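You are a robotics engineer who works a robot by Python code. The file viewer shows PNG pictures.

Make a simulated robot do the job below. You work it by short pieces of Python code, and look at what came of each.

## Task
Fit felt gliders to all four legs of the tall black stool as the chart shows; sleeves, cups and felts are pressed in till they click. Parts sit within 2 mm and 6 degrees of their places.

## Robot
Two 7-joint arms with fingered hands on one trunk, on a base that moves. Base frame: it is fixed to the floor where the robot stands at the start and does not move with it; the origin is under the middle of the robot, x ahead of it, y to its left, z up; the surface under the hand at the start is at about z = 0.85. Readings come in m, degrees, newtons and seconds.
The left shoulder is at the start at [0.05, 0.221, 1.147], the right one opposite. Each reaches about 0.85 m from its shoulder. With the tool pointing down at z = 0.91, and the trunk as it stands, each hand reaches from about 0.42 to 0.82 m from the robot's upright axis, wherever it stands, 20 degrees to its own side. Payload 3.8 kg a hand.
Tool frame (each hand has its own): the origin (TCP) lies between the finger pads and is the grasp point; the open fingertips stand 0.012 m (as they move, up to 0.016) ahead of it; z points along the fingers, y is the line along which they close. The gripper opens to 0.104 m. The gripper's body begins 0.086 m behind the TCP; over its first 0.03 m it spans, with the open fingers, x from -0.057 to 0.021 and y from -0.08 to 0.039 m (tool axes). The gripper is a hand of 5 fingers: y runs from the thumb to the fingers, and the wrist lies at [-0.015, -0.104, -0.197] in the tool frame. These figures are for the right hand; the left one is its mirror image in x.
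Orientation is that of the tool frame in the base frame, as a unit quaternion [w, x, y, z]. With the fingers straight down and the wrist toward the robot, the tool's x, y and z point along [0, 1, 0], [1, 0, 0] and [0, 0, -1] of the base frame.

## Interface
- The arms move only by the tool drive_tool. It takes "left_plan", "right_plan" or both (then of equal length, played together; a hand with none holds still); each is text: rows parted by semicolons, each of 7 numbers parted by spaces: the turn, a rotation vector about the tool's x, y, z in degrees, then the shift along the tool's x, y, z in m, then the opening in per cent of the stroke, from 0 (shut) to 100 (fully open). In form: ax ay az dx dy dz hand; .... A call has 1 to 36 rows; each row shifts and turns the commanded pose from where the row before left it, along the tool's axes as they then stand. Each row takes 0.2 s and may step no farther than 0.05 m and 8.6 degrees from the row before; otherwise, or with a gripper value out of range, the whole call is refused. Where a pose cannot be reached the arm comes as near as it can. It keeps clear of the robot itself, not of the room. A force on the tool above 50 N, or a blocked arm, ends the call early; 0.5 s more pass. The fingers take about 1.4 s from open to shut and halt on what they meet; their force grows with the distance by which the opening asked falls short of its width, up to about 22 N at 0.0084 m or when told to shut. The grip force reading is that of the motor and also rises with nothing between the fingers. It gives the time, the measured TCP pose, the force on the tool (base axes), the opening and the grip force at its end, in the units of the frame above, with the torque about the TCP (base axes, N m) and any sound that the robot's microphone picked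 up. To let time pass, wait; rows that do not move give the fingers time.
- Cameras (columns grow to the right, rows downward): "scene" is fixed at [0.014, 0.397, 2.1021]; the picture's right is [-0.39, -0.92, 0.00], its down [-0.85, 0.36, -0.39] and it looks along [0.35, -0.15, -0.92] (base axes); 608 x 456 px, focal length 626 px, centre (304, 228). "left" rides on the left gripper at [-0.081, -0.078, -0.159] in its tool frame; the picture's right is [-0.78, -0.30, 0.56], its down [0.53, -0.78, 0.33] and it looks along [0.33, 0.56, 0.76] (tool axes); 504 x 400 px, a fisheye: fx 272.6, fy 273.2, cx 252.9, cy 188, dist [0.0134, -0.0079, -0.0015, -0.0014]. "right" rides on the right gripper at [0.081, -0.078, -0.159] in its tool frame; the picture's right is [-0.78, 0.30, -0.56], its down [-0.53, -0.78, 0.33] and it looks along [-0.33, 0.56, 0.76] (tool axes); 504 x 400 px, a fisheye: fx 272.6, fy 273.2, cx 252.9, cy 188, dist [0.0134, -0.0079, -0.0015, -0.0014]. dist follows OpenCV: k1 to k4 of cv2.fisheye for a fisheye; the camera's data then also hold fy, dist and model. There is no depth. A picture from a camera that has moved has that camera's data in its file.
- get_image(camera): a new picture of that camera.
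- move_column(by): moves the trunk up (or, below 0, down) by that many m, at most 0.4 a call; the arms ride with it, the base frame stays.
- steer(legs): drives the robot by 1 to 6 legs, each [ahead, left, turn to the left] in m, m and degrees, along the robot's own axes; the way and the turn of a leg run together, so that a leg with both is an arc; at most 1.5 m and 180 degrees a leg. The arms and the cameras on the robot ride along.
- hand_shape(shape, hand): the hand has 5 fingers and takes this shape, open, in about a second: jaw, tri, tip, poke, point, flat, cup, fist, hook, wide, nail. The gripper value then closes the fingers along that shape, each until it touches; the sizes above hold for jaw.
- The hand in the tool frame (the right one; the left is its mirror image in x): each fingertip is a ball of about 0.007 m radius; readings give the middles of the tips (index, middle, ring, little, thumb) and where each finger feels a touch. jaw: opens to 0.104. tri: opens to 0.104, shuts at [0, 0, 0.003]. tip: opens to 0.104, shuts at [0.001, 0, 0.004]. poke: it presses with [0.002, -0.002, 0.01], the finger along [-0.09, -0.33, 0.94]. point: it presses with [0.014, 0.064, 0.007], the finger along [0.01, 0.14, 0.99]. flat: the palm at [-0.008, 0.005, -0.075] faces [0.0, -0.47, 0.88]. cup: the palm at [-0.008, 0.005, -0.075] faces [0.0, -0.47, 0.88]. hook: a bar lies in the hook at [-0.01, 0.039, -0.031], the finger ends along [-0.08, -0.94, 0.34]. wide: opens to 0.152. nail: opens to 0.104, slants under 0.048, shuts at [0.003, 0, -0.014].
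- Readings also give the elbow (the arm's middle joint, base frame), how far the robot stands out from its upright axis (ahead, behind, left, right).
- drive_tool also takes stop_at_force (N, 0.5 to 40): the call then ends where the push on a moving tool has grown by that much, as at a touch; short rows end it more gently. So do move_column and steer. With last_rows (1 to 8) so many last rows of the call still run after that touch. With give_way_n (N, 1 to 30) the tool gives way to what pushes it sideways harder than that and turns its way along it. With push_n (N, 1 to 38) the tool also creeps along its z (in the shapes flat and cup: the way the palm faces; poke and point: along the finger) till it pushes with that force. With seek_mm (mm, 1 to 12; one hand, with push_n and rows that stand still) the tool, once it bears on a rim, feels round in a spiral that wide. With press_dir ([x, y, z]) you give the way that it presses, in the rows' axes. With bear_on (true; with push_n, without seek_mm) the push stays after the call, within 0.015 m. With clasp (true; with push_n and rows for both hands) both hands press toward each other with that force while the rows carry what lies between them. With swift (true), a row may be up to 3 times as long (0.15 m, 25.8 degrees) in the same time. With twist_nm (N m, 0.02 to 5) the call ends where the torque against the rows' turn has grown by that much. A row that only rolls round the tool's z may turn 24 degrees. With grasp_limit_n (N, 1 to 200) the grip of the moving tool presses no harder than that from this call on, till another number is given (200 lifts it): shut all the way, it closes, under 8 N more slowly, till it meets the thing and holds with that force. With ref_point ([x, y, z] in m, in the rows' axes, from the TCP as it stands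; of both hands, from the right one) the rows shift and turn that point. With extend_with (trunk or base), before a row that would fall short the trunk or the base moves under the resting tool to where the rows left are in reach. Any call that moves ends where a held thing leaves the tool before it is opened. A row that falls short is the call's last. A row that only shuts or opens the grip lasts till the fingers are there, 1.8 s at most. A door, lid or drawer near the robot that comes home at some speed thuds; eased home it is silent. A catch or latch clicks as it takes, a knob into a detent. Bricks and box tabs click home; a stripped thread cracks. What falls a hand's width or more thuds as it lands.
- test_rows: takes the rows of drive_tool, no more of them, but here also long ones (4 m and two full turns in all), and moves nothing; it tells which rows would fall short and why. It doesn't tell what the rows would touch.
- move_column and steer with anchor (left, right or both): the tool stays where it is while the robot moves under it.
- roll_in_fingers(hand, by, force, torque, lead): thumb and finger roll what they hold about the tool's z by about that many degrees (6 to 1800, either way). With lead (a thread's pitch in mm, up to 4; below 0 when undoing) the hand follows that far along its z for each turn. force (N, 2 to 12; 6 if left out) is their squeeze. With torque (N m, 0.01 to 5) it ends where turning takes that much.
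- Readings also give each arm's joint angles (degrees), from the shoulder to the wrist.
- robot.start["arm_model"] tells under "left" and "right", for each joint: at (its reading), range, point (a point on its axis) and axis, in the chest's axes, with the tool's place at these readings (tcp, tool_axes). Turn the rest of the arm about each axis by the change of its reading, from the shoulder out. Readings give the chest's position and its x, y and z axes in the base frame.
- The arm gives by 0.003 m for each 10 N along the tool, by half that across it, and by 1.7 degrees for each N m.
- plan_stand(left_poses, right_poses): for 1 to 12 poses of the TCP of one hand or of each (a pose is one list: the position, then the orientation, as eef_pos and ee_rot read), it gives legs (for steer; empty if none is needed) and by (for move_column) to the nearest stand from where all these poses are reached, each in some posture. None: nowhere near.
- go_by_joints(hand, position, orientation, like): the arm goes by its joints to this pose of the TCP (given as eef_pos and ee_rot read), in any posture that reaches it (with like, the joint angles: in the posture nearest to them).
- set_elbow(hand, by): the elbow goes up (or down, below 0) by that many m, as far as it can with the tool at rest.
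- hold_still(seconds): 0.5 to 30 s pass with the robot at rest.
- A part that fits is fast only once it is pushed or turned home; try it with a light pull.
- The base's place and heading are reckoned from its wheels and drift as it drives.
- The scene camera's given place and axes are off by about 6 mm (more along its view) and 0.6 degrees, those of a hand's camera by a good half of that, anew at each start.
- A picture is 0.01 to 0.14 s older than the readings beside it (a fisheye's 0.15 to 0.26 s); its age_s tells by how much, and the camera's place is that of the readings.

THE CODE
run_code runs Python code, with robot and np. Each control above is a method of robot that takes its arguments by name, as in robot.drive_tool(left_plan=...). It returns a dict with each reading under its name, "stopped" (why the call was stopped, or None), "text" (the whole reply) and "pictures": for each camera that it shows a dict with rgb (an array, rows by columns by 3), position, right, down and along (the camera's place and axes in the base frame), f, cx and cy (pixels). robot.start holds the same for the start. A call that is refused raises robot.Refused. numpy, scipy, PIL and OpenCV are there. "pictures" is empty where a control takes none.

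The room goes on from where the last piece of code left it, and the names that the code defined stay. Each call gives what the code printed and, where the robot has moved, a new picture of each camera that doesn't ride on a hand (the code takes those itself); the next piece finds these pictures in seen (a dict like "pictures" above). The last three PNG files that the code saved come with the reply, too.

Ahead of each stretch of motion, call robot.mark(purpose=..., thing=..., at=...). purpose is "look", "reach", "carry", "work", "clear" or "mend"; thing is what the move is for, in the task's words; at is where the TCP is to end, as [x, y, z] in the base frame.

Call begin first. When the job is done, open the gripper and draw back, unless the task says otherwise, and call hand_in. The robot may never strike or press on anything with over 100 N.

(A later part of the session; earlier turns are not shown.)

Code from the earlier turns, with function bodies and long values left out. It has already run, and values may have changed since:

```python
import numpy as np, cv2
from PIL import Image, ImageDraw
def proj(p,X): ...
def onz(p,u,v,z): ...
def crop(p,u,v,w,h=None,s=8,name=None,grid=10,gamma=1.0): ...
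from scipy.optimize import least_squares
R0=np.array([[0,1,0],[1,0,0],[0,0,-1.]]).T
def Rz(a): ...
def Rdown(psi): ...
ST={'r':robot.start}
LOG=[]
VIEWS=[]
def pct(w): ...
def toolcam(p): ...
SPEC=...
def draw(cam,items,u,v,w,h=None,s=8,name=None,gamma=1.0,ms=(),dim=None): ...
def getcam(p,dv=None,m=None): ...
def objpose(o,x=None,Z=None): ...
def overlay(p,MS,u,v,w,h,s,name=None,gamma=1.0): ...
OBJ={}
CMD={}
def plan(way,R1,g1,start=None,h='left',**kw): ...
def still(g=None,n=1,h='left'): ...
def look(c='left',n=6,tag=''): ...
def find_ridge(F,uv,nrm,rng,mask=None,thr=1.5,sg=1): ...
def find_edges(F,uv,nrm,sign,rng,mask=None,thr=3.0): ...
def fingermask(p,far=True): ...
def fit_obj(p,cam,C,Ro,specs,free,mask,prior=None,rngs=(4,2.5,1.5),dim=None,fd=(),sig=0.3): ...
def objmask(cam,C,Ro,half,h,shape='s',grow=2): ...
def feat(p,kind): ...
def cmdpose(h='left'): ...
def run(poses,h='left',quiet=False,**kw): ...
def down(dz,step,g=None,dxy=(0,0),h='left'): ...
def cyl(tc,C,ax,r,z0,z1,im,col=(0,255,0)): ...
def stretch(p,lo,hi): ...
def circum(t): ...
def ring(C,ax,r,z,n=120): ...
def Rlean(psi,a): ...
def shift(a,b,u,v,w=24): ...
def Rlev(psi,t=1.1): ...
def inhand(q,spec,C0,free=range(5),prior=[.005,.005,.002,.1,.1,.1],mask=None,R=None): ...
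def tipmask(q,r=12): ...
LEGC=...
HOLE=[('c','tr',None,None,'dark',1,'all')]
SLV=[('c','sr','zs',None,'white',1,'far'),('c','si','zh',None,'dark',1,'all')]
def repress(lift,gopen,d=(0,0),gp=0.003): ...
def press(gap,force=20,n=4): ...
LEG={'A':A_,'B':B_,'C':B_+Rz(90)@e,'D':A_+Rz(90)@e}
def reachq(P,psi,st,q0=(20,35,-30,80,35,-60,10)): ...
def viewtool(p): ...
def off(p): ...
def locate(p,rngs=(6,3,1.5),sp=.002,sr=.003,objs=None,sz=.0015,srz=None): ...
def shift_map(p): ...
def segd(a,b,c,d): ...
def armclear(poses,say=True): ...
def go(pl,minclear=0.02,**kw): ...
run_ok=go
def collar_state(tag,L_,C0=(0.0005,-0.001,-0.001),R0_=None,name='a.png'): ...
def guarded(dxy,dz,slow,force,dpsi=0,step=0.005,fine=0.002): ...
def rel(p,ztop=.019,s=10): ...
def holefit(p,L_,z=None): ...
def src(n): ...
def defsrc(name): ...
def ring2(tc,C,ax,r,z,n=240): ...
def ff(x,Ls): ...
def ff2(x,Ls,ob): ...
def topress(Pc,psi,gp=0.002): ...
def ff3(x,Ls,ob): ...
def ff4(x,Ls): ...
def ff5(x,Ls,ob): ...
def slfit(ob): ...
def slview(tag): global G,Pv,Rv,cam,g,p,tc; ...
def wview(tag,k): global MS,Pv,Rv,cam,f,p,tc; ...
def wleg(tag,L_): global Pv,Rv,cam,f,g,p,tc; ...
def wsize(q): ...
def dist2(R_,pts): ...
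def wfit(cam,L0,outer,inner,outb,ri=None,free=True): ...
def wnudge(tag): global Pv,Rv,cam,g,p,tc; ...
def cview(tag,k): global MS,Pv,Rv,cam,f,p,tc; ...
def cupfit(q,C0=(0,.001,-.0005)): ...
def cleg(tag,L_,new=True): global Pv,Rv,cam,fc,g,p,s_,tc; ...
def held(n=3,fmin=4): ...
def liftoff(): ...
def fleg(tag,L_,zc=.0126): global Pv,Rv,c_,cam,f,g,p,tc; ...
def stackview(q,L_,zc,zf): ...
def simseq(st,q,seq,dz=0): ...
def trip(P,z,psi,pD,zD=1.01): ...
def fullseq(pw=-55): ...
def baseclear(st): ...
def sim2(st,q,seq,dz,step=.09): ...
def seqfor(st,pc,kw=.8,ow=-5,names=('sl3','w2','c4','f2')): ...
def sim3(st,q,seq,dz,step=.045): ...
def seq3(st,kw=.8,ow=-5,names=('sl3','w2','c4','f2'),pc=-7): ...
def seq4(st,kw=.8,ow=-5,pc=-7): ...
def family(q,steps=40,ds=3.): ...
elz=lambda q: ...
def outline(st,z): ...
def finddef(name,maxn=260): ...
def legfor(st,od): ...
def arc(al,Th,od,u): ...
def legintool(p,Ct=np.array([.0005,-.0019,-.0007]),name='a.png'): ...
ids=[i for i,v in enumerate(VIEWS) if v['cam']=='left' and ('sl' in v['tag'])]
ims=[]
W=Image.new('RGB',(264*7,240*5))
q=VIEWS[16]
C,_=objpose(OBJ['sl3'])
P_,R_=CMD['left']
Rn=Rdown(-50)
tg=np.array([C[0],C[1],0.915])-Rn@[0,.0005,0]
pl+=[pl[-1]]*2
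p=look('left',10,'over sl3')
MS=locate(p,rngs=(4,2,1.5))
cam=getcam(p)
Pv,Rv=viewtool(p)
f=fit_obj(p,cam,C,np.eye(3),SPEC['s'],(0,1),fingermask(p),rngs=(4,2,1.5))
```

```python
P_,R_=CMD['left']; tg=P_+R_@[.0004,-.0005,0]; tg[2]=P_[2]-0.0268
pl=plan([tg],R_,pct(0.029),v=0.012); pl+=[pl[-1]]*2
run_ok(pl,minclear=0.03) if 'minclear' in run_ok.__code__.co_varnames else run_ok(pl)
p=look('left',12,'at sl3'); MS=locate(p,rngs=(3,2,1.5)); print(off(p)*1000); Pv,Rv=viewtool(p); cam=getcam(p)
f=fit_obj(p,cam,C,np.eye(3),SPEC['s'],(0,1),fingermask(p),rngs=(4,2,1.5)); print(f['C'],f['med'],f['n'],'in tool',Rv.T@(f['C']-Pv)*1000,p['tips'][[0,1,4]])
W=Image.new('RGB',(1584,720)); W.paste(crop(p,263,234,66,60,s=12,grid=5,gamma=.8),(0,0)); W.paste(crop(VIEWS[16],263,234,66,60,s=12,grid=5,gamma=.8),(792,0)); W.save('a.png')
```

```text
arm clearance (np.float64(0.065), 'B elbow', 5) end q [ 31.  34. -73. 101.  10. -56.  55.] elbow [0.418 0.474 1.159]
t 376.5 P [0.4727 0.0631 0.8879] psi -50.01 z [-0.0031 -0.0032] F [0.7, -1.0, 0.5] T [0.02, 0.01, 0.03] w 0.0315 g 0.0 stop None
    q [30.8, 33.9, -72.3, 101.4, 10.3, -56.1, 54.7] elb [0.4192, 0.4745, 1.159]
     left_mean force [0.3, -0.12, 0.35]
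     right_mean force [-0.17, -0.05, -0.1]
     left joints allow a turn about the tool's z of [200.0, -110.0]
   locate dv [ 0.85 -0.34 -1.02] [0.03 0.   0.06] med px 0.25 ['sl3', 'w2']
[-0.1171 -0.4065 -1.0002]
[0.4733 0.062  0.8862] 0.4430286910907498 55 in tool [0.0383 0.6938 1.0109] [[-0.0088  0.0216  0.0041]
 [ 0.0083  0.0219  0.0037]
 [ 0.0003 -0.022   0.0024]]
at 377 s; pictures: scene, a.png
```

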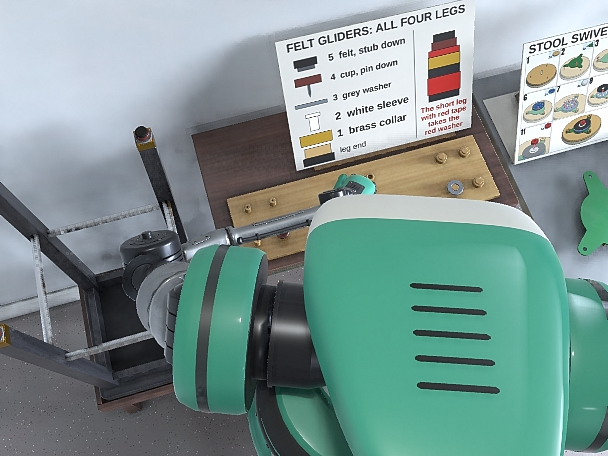

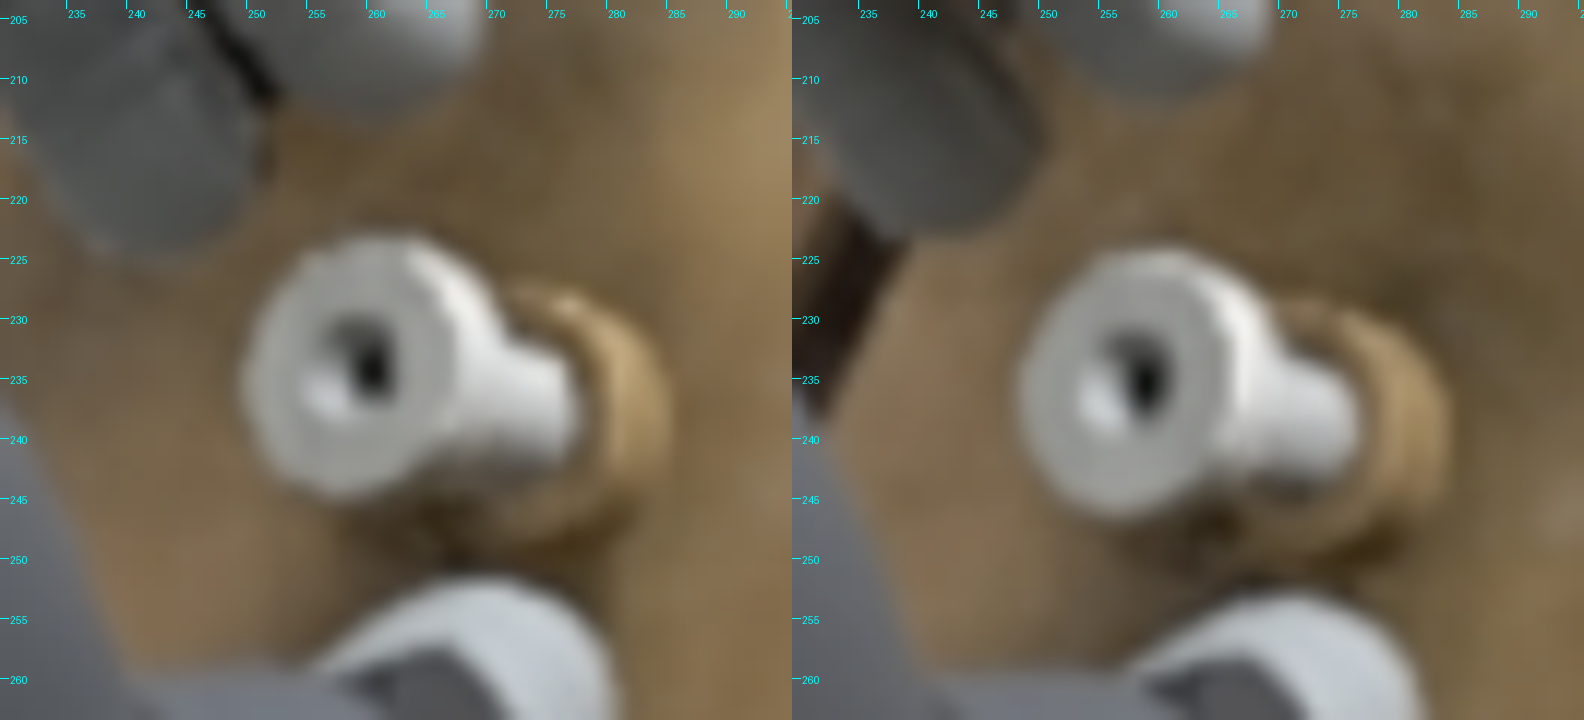

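```python
P_,R_=CMD['left']; tg=P_+R_@[-.0006,.0005,0]; tg[2]=P_[2]-0.0013
run([(tg,R_,ST['g_left']),(tg,R_,ST['g_left']),(tg,R_,0)],grasp_limit_n=12); print(ST['r']['left_fingertips'])
p=look('left',12,'grip sl3'); OBJ['sl3']['to']=len(VIEWS)-2
W=Image.new('RGB',(1584,720)); W.paste(crop(p,263,234,66,60,s=12,grid=5,gamma=.8),(0,0)); W.paste(crop(VIEWS[17],263,234,66,60,s=12,grid=5,gamma=.8),(792,0)); W.save('a.png')
```

```text
t 378.5 P [0.4732 0.06   0.8873] psi -50.01 z [-0.0031 -0.0032] F [-0.1, -0.7, 1.2] T [-0.01, -0.02, 0.0] w 0.011 g 5.4 stop None
    q [30.8, 33.7, -72.3, 101.1, 10.1, -56.0, 54.8] elb [0.4177, 0.4733, 1.1587]
     left_mean force [0.16, -0.06, -0.04]
     right_mean force [-0.01, 0.02, -0.07]
     left joints allow a turn about the tool's z of [200.0, -110.0]
[[-0.009, 0.0062, 0.0037], [0.009, 0.011, 0.003], [0.0244, -0.0067, -0.0564], [0.0373, -0.008, -0.0622], [0.0002, -0.0172, 0.0032]]
at 378 s; pictures: scene, a.png
```

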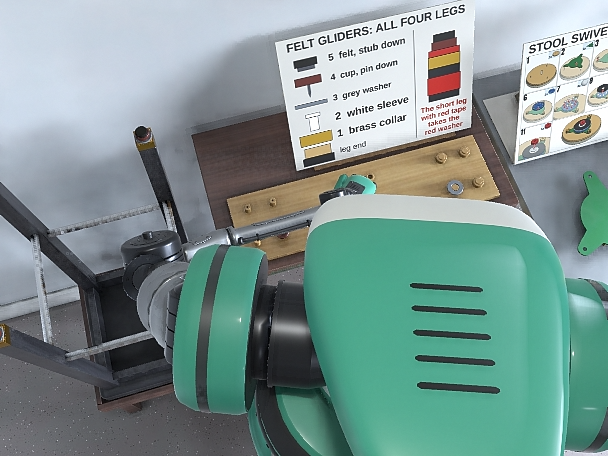

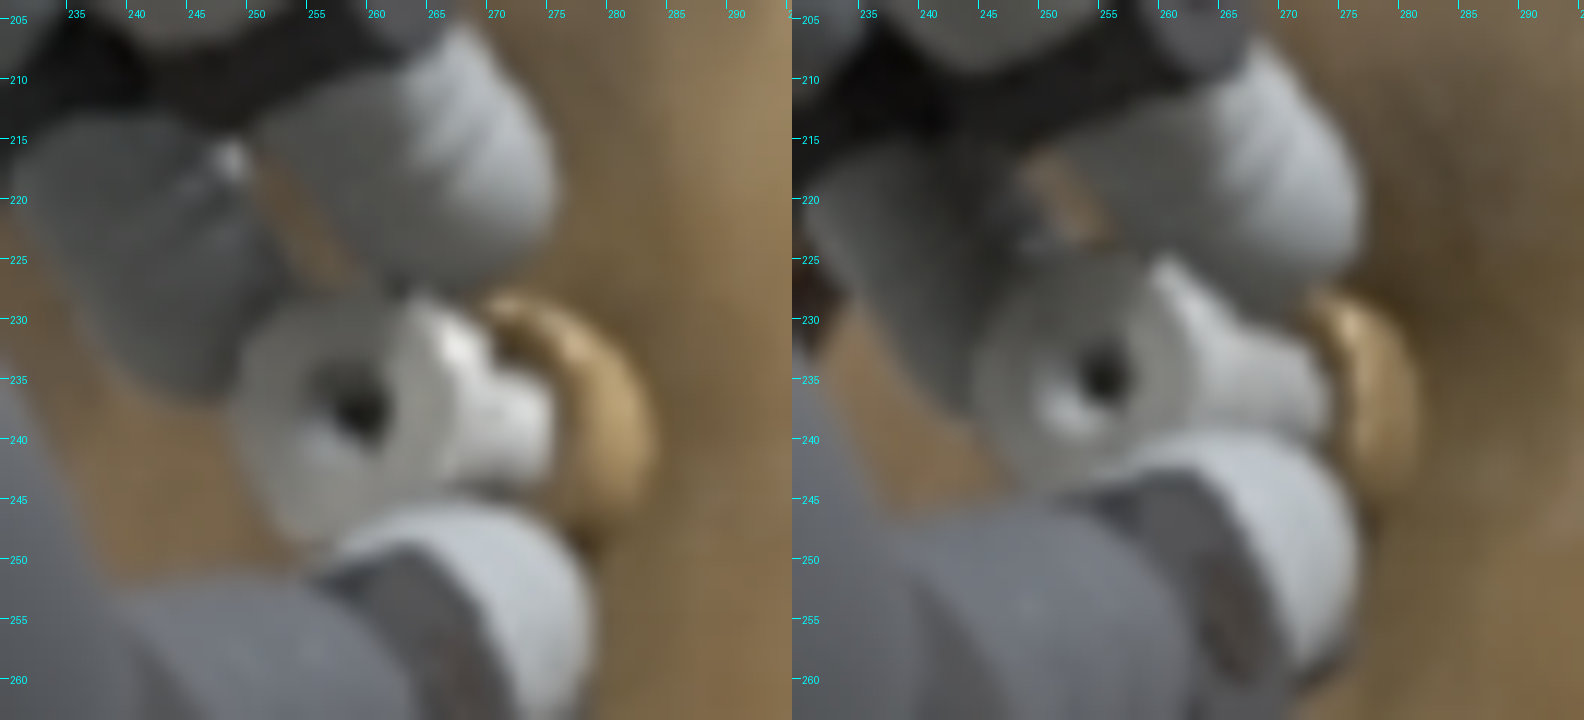

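```python
run(still(0,2)); print(ST['r']['left_fingertips'])
p=look('left',12,'grip2 sl3')
W=Image.new('RGB',(1584,720)); W.paste(crop(p,263,234,66,60,s=12,grid=5,gamma=.8),(0,0)); W.paste(crop(VIEWS[17],263,234,66,60,s=12,grid=5,gamma=.8),(792,0)); W.save('a.png')
```

```text
t 379.4 P [0.4732 0.0601 0.8872] psi -50.01 z [-0.0031 -0.0032] F [0.3, -0.2, 0.3] T [0.0, -0.04, 0.03] w 0.0099 g 9.4 stop None
    q [30.8, 33.7, -72.3, 101.1, 10.1, -55.9, 54.8] elb [0.4182, 0.4733, 1.1615]
     left_mean force [0.01, -0.01, 0.05]
     left_touch [[-0.0025, 0.0027, 0.0029], [0.0066, 0.006, 0.0037], None, None, [0.0013, -0.0077, 0.0015]]
     right_mean force [-0.23, -0.42, 0.11]
     left joints allow a turn about the tool's z of [200.0, -110.0]
[[-0.0084, 0.0051, 0.003], [0.0096, 0.0099, 0.004], [0.025, -0.0074, -0.0621], [0.0363, -0.0063, -0.0678], [-0.0009, -0.012, 0.002]]
at 379 s; pictures: scene, a.png
```

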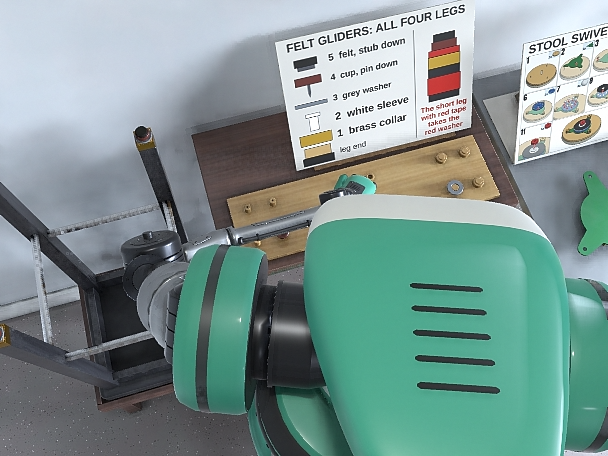

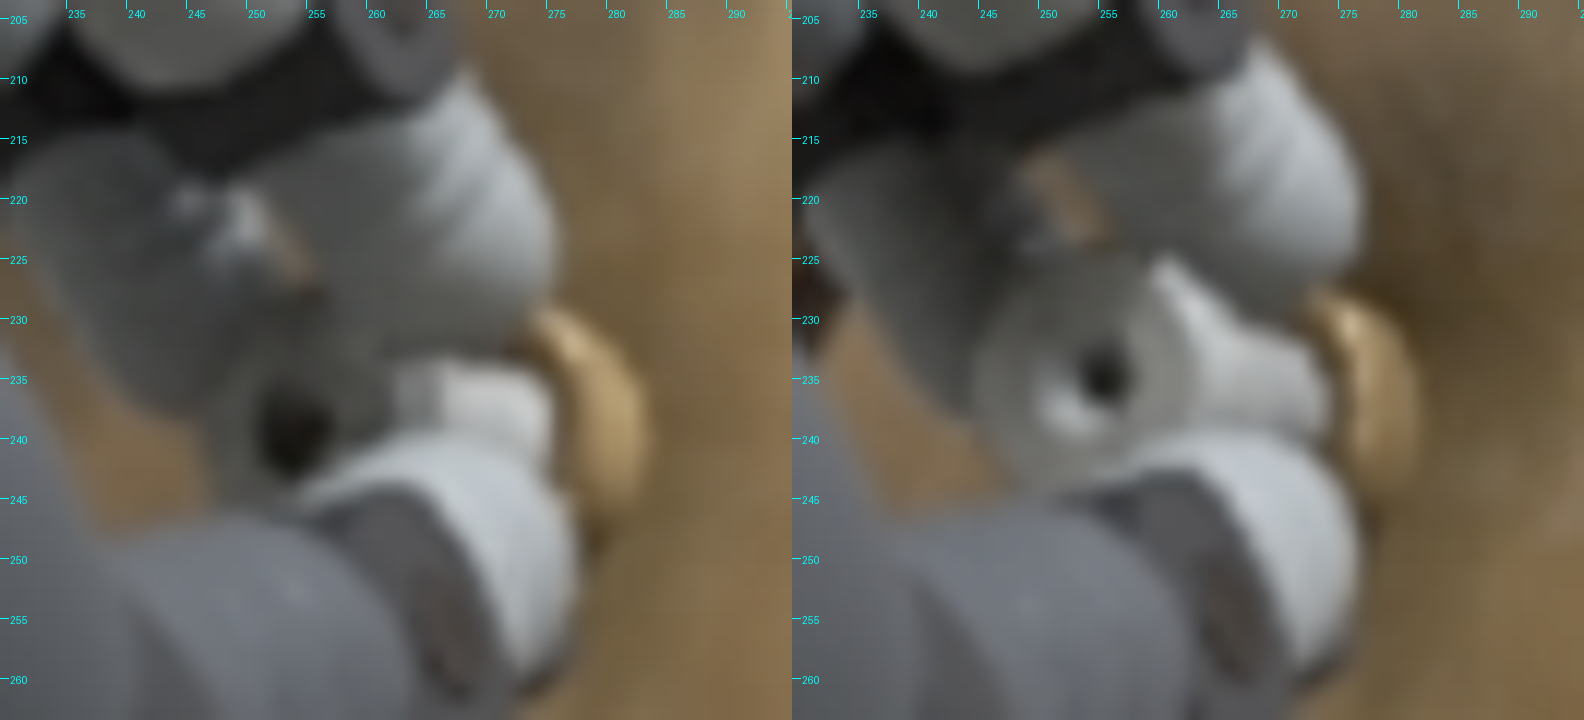

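```python
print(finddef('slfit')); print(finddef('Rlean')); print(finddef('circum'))
MS=locate(p,rngs=(3,2,1.5),objs=['w2']); Pv,Rv=viewtool(p); tc=toolcam(p); cam=getcam(p)
print('socket in tool',Rv.T@(C-Pv)*1000,off(p)*1000)
for z in (.002,.003,.004,.005): print(z,onz(tc,254,239.3,z)*1000)
print(circum(p['tips'][[0,1,4]]),circum(np.array([ST['r']['left_touch'][i] for i in (0,1,4)])))
im=crop(p,262,238,46,36,s=26,grid=5,gamma=.6); a=np.array(im).astype(float); lo,hi=np.percentile(a,1),np.percentile(a,75); Image.fromarray(np.clip((a-lo)/(hi-lo)*255,0,255).astype(np.uint8)).save('a.png')
```

```text
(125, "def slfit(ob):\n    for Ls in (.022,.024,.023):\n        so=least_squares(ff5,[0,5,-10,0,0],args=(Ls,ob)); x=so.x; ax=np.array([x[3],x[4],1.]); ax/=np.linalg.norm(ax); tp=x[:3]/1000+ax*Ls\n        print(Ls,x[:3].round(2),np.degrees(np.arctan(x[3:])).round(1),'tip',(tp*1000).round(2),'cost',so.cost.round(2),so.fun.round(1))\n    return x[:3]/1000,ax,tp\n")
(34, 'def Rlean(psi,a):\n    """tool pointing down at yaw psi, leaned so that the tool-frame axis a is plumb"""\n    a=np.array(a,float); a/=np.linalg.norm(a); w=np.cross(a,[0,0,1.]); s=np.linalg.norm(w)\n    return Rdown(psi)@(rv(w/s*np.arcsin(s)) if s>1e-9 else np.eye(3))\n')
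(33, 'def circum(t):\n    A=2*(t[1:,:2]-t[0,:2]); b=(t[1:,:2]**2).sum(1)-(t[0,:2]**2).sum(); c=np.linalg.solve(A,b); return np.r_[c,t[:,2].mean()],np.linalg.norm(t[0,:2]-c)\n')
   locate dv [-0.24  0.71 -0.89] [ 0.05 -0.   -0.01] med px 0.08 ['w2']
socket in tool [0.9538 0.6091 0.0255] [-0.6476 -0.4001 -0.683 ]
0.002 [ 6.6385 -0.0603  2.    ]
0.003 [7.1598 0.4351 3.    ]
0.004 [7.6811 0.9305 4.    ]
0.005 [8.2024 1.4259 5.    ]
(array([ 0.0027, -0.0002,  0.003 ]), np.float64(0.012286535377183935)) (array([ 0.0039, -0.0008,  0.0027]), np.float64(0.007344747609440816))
at 379 s; pictures: a.png
```

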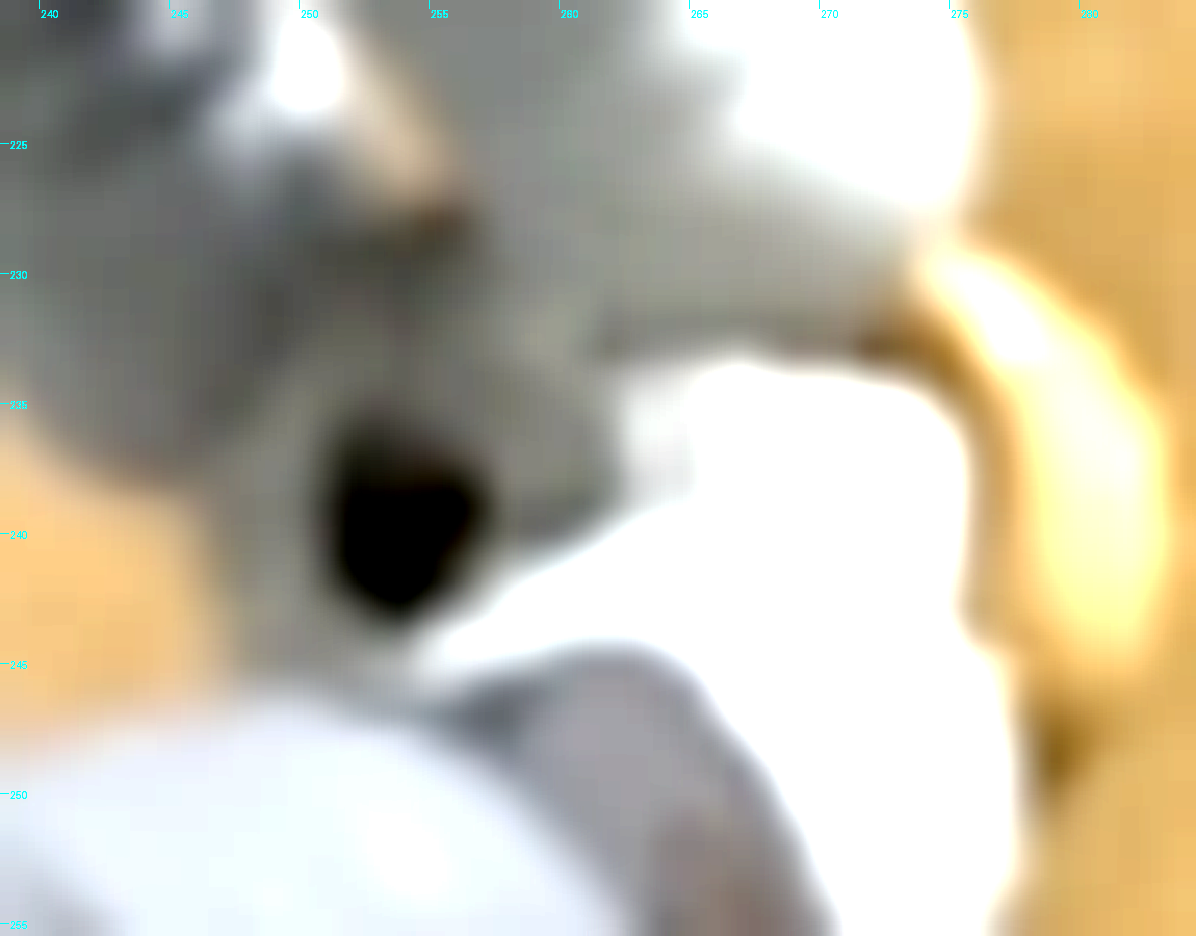

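```python
P_,R_=CMD['left']; d=R_@[-.0012,.0003,0]
pl=[(P_+d*min(1,k/2)+[0,0,-z],R_,0) for k,z in enumerate((.001,.002,.003,.004,.0045),1)]; pl+=[pl[-1]]*2
run(pl,stop_at_force=9); print(ST['r']['left_fingertips'])
p=look('left',16,'grip3 sl3'); MS=locate(p,rngs=(3,2,1.5),objs=['w2']); Pv,Rv=viewtool(p); print('socket in tool',Rv.T@(C-Pv)*1000,off(p)*1000,circum(p['tips'][[0,1,4]]))
W=Image.new('RGB',(1584,720)); W.paste(crop(p,263,234,66,60,s=12,grid=5,gamma=.7),(0,0)); W.paste(crop(VIEWS[19],263,234,66,60,s=12,grid=5,gamma=.7),(792,0)); W.save('a.png')
```

```text
t 381.1 P [0.4727 0.0587 0.8859] psi -50.12 z [-0.0017 -0.007 ] F [-0.8, -0.8, 4.3] T [-0.01, -0.05, 0.03] w 0.0082 g 12.1 stop None
    q [30.6, 33.2, -72.4, 100.5, 9.7, -55.7, 54.9] elb [0.417, 0.4702, 1.1546]
     left_mean force [0.4, -0.24, 4.64]
     left_touch [[-0.0029, 0.0015, 0.003], [0.007, 0.0056, 0.0027], None, None, [0.0014, -0.0079, 0.0019]]
     right_mean force [0.2, 0.17, 0.14]
     left joints allow a turn about the tool's z of [200.0, -110.0]
   sync d [-0.23 -0.17  0.47] [0.   0.   0.01]
   cmd [0.4718 0.061  0.8829]
[[-0.0079, 0.0035, 0.0032], [0.0088, 0.0105, 0.0029], [0.0254, -0.0035, -0.0656], [0.0372, -0.0048, -0.0709], [-0.0003, -0.0132, 0.0027]]
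   locate dv [-0.99  0.2  -0.9 ] [ 0.05  0.   -0.03] med px 0.13 ['w2']
socket in tool [ 3.1147 -0.219  -1.9384] [-0.8211 -1.2568  1.3907] (array([ 0.0039, -0.0012,  0.0029]), np.float64(0.012699278930790993))
at 381 s; pictures: scene, a.png
```

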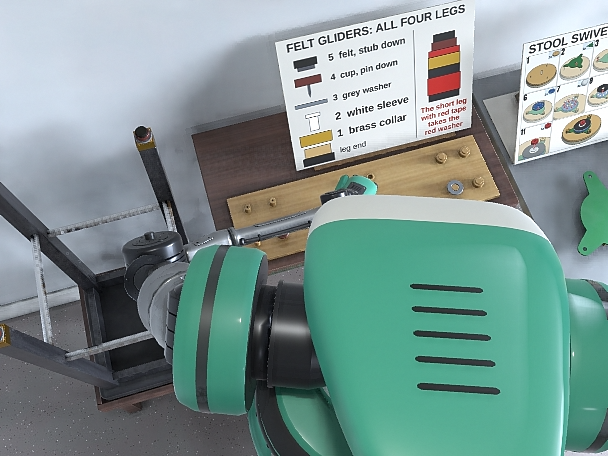

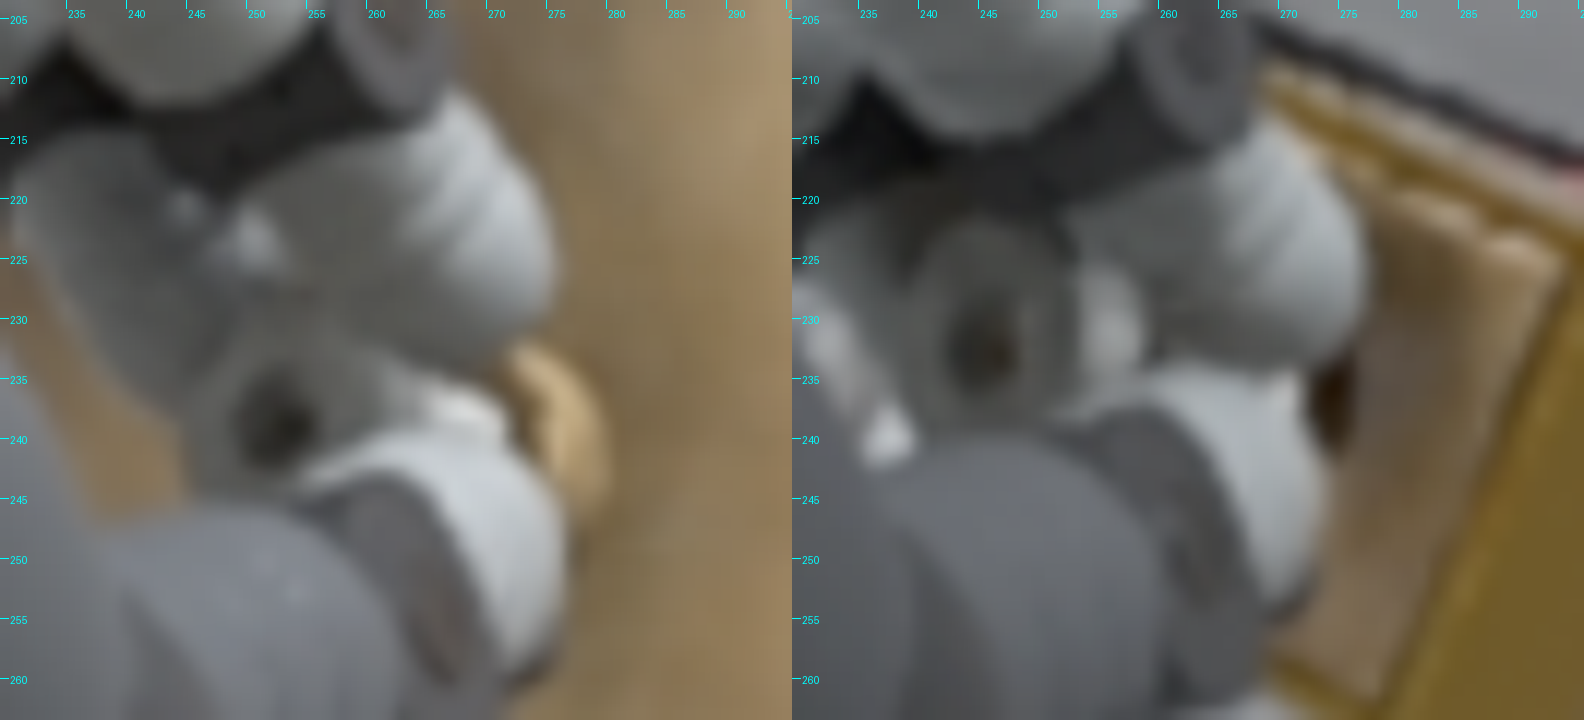

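```python
L_=LEG['D']; H=L_.copy()
robot.mark(purpose='carry',thing='white sleeve',at=[L_[0],L_[1],1.014])
P_,R_=CMD['left']; Rn=Rdown(15)
pl=[(P_+[0,0,z],R_,0) for z in (.004,.009,.015,.022)]
tg=np.array([L_[0],L_[1],1.036])-Rn@[.003,-.0005,0]
pl+=plan([[P_[0]+.002,P_[1]+.005,0.99],[0.58,0.30,1.07],[0.70,0.55,1.085],[tg[0]-.003,tg[1]-.005,1.075],tg],Rn,0,start=pl[-1][:2],rad=[0.06,0.1,0.1,0.03],turn=(0.08,0.85)); pl+=[pl[-1]]*2
print(len(pl))
run_ok(pl,grasp_limit_n=7)
p=look('left',24,'sl over D'); print(p['P'],off(p)*1000); cam=getcam(p); tc=toolcam(p); Pv,Rv=viewtool(p)
print(p['tips'][[0,1,4]],circum(p['tips'][[0,1,4]]))
g=fit_obj(p,cam,L_,Rz(ST['yaw']),LEGC,(0,1,2),fingermask(p),rngs=(3,2,1.5),prior=[.004,.004,.002,.1,.1,.1]); print(g['C'],g['med'],g['n'])
im=draw(cam,[(g['C'],Rz(ST['yaw']),HOLE+LEGC)],278,240,80,66,14,'a.png',gamma=.8)
crop(p,264,236,50,36,s=24,grid=5,gamma=.8,name='b.png')
```

```text
29
   arm clearance (np.float64(0.063), 'B elbow', 0) end q [ 27.  87. -53.  53.  97. -31.  11.] elbow [0.399 0.658 1.35 ]
t 387.4 P [0.8038 0.7456 1.0341] psi 14.95 z [-0.0004  0.0028] F [-0.3, -0.3, 0.2] T [-0.01, -0.03, 0.01] w 0.0076 g 2.9 stop None
    q [28.9, 87.2, -55.4, 52.5, 97.4, -31.0, 11.4] elb [0.4005, 0.6551, 1.3494]
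     left_mean force [-0.11, 0.1, -0.13]
     left_touch [None, [0.0077, 0.0049, 0.0038], None, None, [0.0015, -0.0084, 0.0027]]
     right_mean force [0.3, 0.28, -0.12]
     left joints allow a turn about the tool's z of [0.0, -70.0]
[0.8038 0.7456 1.0341] [ 0.9081  0.2418 -2.2356]
[[-0.0085  0.0056  0.0032]
 [ 0.0088  0.0105  0.0045]
 [-0.0001 -0.0152  0.0029]] (array([ 0.003 , -0.0019,  0.0035]), np.float64(0.013678126300681452))
[0.8011 0.748  1.0002] 0.18904482188254002 19
at 387 s; pictures: scene, a.png, b.png
```

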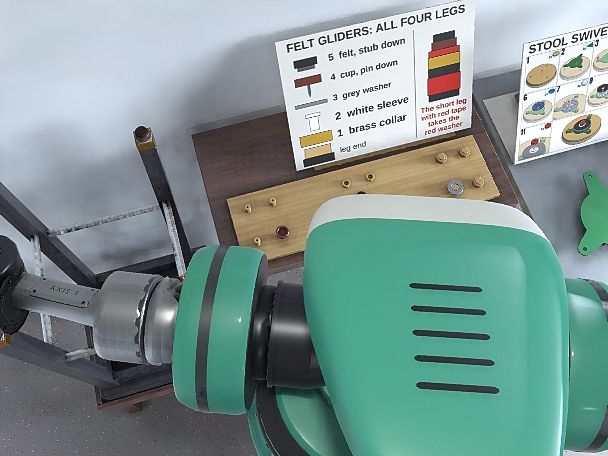

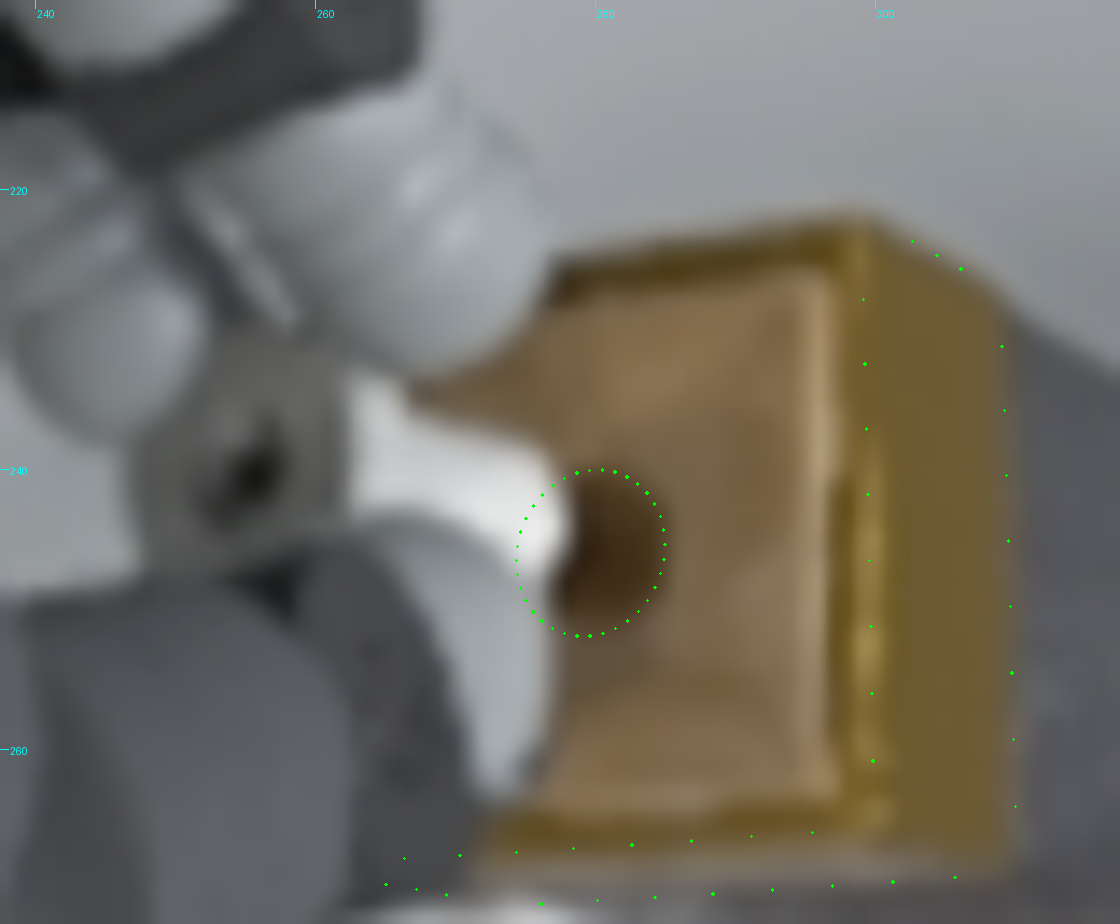

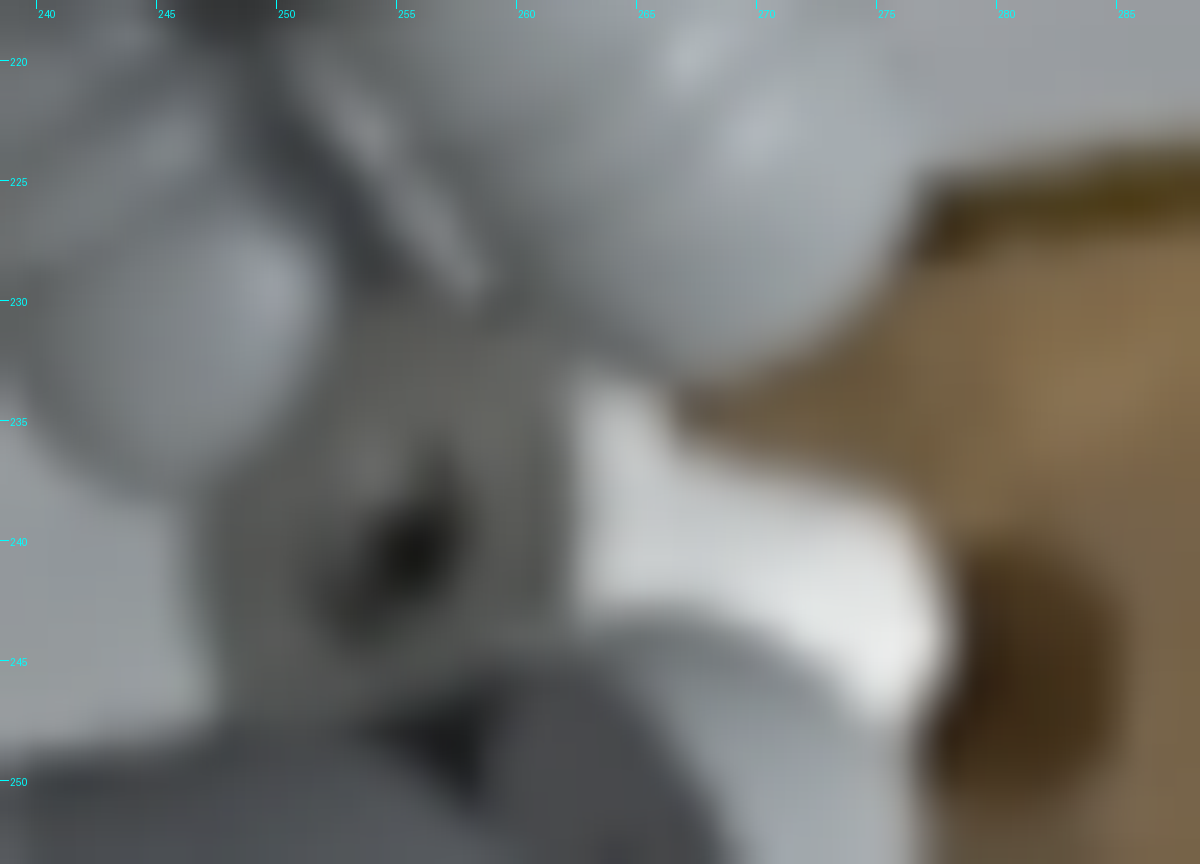

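```python
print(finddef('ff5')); 
tch=ST['r']['left_touch']; Tm=(np.array(tch[1])+np.array(tch[4]))/2; print(Tm)
im=crop(p,263,239,40,28,s=30,grid=2,gamma=1); a=np.array(im).astype(float); lo,hi=55,150; Image.fromarray(np.clip((a-lo)/(hi-lo)*255,0,255).astype(np.uint8)).save('a.png')
G_=p['rgb'].astype(float); np.set_printoptions(linewidth=220,precision=4,suppress=True)
print('   ',np.arange(243,283)); 
for v in range(227,252): print(v,G_[v,243:283,2].astype(int))
```

```text
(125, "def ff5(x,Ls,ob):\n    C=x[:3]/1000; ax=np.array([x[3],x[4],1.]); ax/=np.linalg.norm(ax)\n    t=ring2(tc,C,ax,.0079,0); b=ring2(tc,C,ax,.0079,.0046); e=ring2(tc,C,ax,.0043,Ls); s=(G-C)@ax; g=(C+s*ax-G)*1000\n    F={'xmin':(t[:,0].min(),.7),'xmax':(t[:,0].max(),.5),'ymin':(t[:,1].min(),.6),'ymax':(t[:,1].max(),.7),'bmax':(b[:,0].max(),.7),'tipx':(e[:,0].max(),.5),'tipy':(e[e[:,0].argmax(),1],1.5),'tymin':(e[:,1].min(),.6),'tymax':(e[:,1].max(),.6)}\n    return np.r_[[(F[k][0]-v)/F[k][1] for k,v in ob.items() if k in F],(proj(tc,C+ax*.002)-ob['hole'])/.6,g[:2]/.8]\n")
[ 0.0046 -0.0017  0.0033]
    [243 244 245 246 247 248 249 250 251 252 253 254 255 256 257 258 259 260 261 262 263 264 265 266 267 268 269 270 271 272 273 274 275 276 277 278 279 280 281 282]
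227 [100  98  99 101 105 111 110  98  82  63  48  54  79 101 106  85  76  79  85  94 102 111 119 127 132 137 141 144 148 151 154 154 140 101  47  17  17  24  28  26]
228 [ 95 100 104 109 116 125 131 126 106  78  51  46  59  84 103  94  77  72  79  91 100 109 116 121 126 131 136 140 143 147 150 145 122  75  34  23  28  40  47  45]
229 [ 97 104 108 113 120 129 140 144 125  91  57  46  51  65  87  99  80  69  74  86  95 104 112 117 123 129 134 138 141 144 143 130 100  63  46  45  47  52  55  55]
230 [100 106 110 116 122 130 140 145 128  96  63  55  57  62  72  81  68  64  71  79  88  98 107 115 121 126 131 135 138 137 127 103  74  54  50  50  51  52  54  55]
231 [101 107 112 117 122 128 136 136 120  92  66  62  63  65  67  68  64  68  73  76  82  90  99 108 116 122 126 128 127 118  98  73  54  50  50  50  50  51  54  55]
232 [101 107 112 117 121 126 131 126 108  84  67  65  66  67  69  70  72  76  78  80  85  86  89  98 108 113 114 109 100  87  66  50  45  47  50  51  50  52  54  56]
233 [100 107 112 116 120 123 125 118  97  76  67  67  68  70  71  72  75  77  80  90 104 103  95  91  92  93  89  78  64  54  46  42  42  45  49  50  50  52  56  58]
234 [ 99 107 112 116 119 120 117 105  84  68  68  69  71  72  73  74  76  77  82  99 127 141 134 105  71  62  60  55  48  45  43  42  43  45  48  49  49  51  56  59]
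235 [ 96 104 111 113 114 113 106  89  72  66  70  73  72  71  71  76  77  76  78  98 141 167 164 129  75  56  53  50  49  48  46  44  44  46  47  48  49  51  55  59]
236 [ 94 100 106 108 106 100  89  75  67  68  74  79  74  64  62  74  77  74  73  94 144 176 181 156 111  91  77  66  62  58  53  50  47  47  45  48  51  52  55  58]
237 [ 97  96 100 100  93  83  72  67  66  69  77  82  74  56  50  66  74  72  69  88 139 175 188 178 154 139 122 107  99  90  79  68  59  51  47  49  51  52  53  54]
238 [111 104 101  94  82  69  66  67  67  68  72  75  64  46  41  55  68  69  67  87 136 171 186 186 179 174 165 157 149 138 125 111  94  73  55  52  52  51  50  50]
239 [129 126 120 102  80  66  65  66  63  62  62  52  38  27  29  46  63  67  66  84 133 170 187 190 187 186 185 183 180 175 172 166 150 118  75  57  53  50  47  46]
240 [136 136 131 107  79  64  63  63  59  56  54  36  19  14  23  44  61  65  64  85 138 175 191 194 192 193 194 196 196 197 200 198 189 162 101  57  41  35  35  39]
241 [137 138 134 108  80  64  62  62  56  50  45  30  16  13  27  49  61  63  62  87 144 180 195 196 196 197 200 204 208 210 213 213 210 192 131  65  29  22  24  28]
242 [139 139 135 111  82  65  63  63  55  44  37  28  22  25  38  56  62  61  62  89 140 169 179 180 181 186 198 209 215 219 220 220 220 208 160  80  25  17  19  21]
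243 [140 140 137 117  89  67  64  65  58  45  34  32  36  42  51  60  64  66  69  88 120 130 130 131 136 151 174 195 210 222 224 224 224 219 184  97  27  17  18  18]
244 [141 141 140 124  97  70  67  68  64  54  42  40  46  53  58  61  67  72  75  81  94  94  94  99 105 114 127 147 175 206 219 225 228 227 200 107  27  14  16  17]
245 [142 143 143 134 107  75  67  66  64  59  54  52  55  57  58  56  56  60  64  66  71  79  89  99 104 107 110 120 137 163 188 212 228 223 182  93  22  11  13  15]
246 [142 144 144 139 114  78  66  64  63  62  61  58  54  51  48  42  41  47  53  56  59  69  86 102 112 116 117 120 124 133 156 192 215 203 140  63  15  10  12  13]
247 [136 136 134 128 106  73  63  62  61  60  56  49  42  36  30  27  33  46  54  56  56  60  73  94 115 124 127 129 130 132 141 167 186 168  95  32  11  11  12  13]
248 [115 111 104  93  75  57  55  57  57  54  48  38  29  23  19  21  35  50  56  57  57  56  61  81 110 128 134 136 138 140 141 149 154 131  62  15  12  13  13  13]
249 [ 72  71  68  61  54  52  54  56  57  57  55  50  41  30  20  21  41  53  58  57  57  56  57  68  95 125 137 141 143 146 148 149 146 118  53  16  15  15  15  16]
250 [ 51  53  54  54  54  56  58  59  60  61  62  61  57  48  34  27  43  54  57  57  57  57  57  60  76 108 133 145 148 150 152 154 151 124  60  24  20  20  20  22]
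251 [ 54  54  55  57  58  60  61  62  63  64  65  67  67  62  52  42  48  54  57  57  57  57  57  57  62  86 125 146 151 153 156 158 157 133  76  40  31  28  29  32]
at 387 s; pictures: a.png
```

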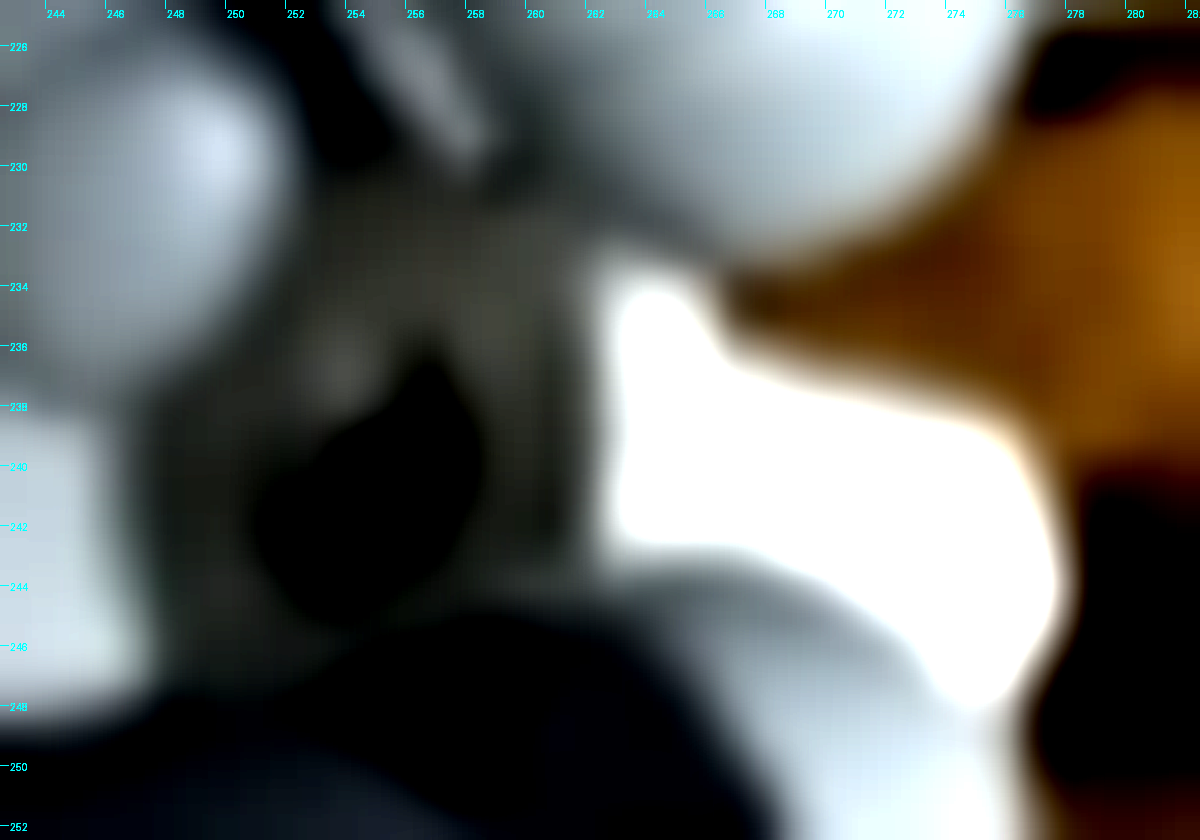

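```python
def edge_res(tc,C,ax,pts,r=.0043):
    # distance of points to the upper silhouette line of the shank
    a=ring2(tc,C,ax,r,.008); b=ring2(tc,C,ax,r,.02); d=b.mean(0)-a.mean(0); d/=np.linalg.norm(d); n=np.array([d[1],-d[0]])
    pa=a[(a@n).argmax()]; pb=b[(b@n).argmax()]; e=(pb-pa)/np.linalg.norm(pb-pa); nn=np.array([e[1],-e[0]])
    return (np.array(pts)-pa)@nn
def ff6(x,Ls,ob,Gm):
    C=x[:3]/1000; ax=np.array([x[3],x[4],1.]); ax/=np.linalg.norm(ax)
    t=ring2(tc,C,ax,.0079,0); e=ring2(tc,C,ax,.0043,Ls)
    F={'xmin':(t[:,0].min(),.5),'xmax':(t[:,0].max(),.4),'ymin':(t[:,1].min(),.7),'tipx':(e[:,0].max(),.3),'tipy':(e[e[:,0].argmax(),1],.8)}
    return np.r_[[(F[k][0]-v)/F[k][1] for k,v in ob.items() if k in F],(proj(tc,C+ax*.0034)-ob['hole'])/.6,edge_res(tc,C,ax,ob['up'])/.4,(C+ax*.0023-Gm)*1000/[1,1,1.5]]
ob=dict(xmin=246.3,xmax=262.7,ymin=229.8,tipx=277.9,tipy=243.8,hole=(255.6,240.4),up=[(268,236.5),(271,237.3),(274,238.2)])
Gm=np.array([.0042,-.0017,.0033])
for Ls in (.021,.022,.024,.023):
    so=least_squares(ff6,[4,-2,0,0,0],args=(Ls,ob,Gm)); x=so.x; AX=np.array([x[3],x[4],1.]); AX/=np.linalg.norm(AX); CT=x[:3]/1000; tipT=CT+AX*Ls
    print(Ls,x[:3].round(2),np.degrees(np.arctan(x[3:])).round(1),'tip',(tipT*1000).round(2),'cost',so.cost.round(2),so.fun.round(1))
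b=crop(p,264,238,50,36,s=24,grid=5,gamma=.8); cyl(tc,CT,AX,.0079,0,.0046,b); cyl(tc,CT,AX,.0043,.008,.023,b,(255,0,0)); b.save('a.png')
print('hole in tool',Rv.T@(g['C']-Pv)*1000)
q=[v for v in VIEWS if v['tag']=='at sl3'][0]; tq=toolcam(q); Pq,Rq=viewtool(q); Cq=Rq.T@(np.array([.4733,.062,.8862])-Pq); aq=Rq.T@[0,0,-1.]
b=crop(q,264,236,50,36,s=24,grid=5,gamma=.8); cyl(tq,Cq,aq,.0079,0,.0046,b); cyl(tq,Cq,aq,.0043,.008,.023,b,(255,0,0)); b.save('b.png')
```

```text
0.021 [ 5.43 -1.76 -0.43] [-10.8  -2.9] tip [ 1.51 -2.8  20.17] cost 7.9 [ 0.3 -1.  -1.1 -0.6 -1.   3.1  0.3  0.7  0.4 -0.3  0.8 -0.2 -1. ]
0.022 [ 5.59 -1.67 -0.28] [-9.3 -1.5] tip [ 2.02 -2.22 21.42] cost 6.37 [-0.4 -0.7 -1.1 -0.3 -0.8  2.7  0.3  0.7  0.3 -0.3  1.  -0.  -0.9]
0.024 [ 5.81 -1.53 -0.06] [-6.7  0.9] tip [ 3.03 -1.14 23.78] cost 6.0 [-1.5 -0.  -1.   0.2 -0.9  2.2  0.3  0.8  0.3 -0.3  1.3  0.2 -0.7]
0.023 [ 5.71 -1.6  -0.16] [-8.  -0.2] tip [ 2.53 -1.67 22.62] cost 5.88 [-1.  -0.4 -1.   0.  -0.9  2.4  0.3  0.8  0.3 -0.3  1.2  0.1 -0.8]
hole in tool [ 2.9621 -1.5394 33.5917]
at 387 s; pictures: a.png, b.png
```

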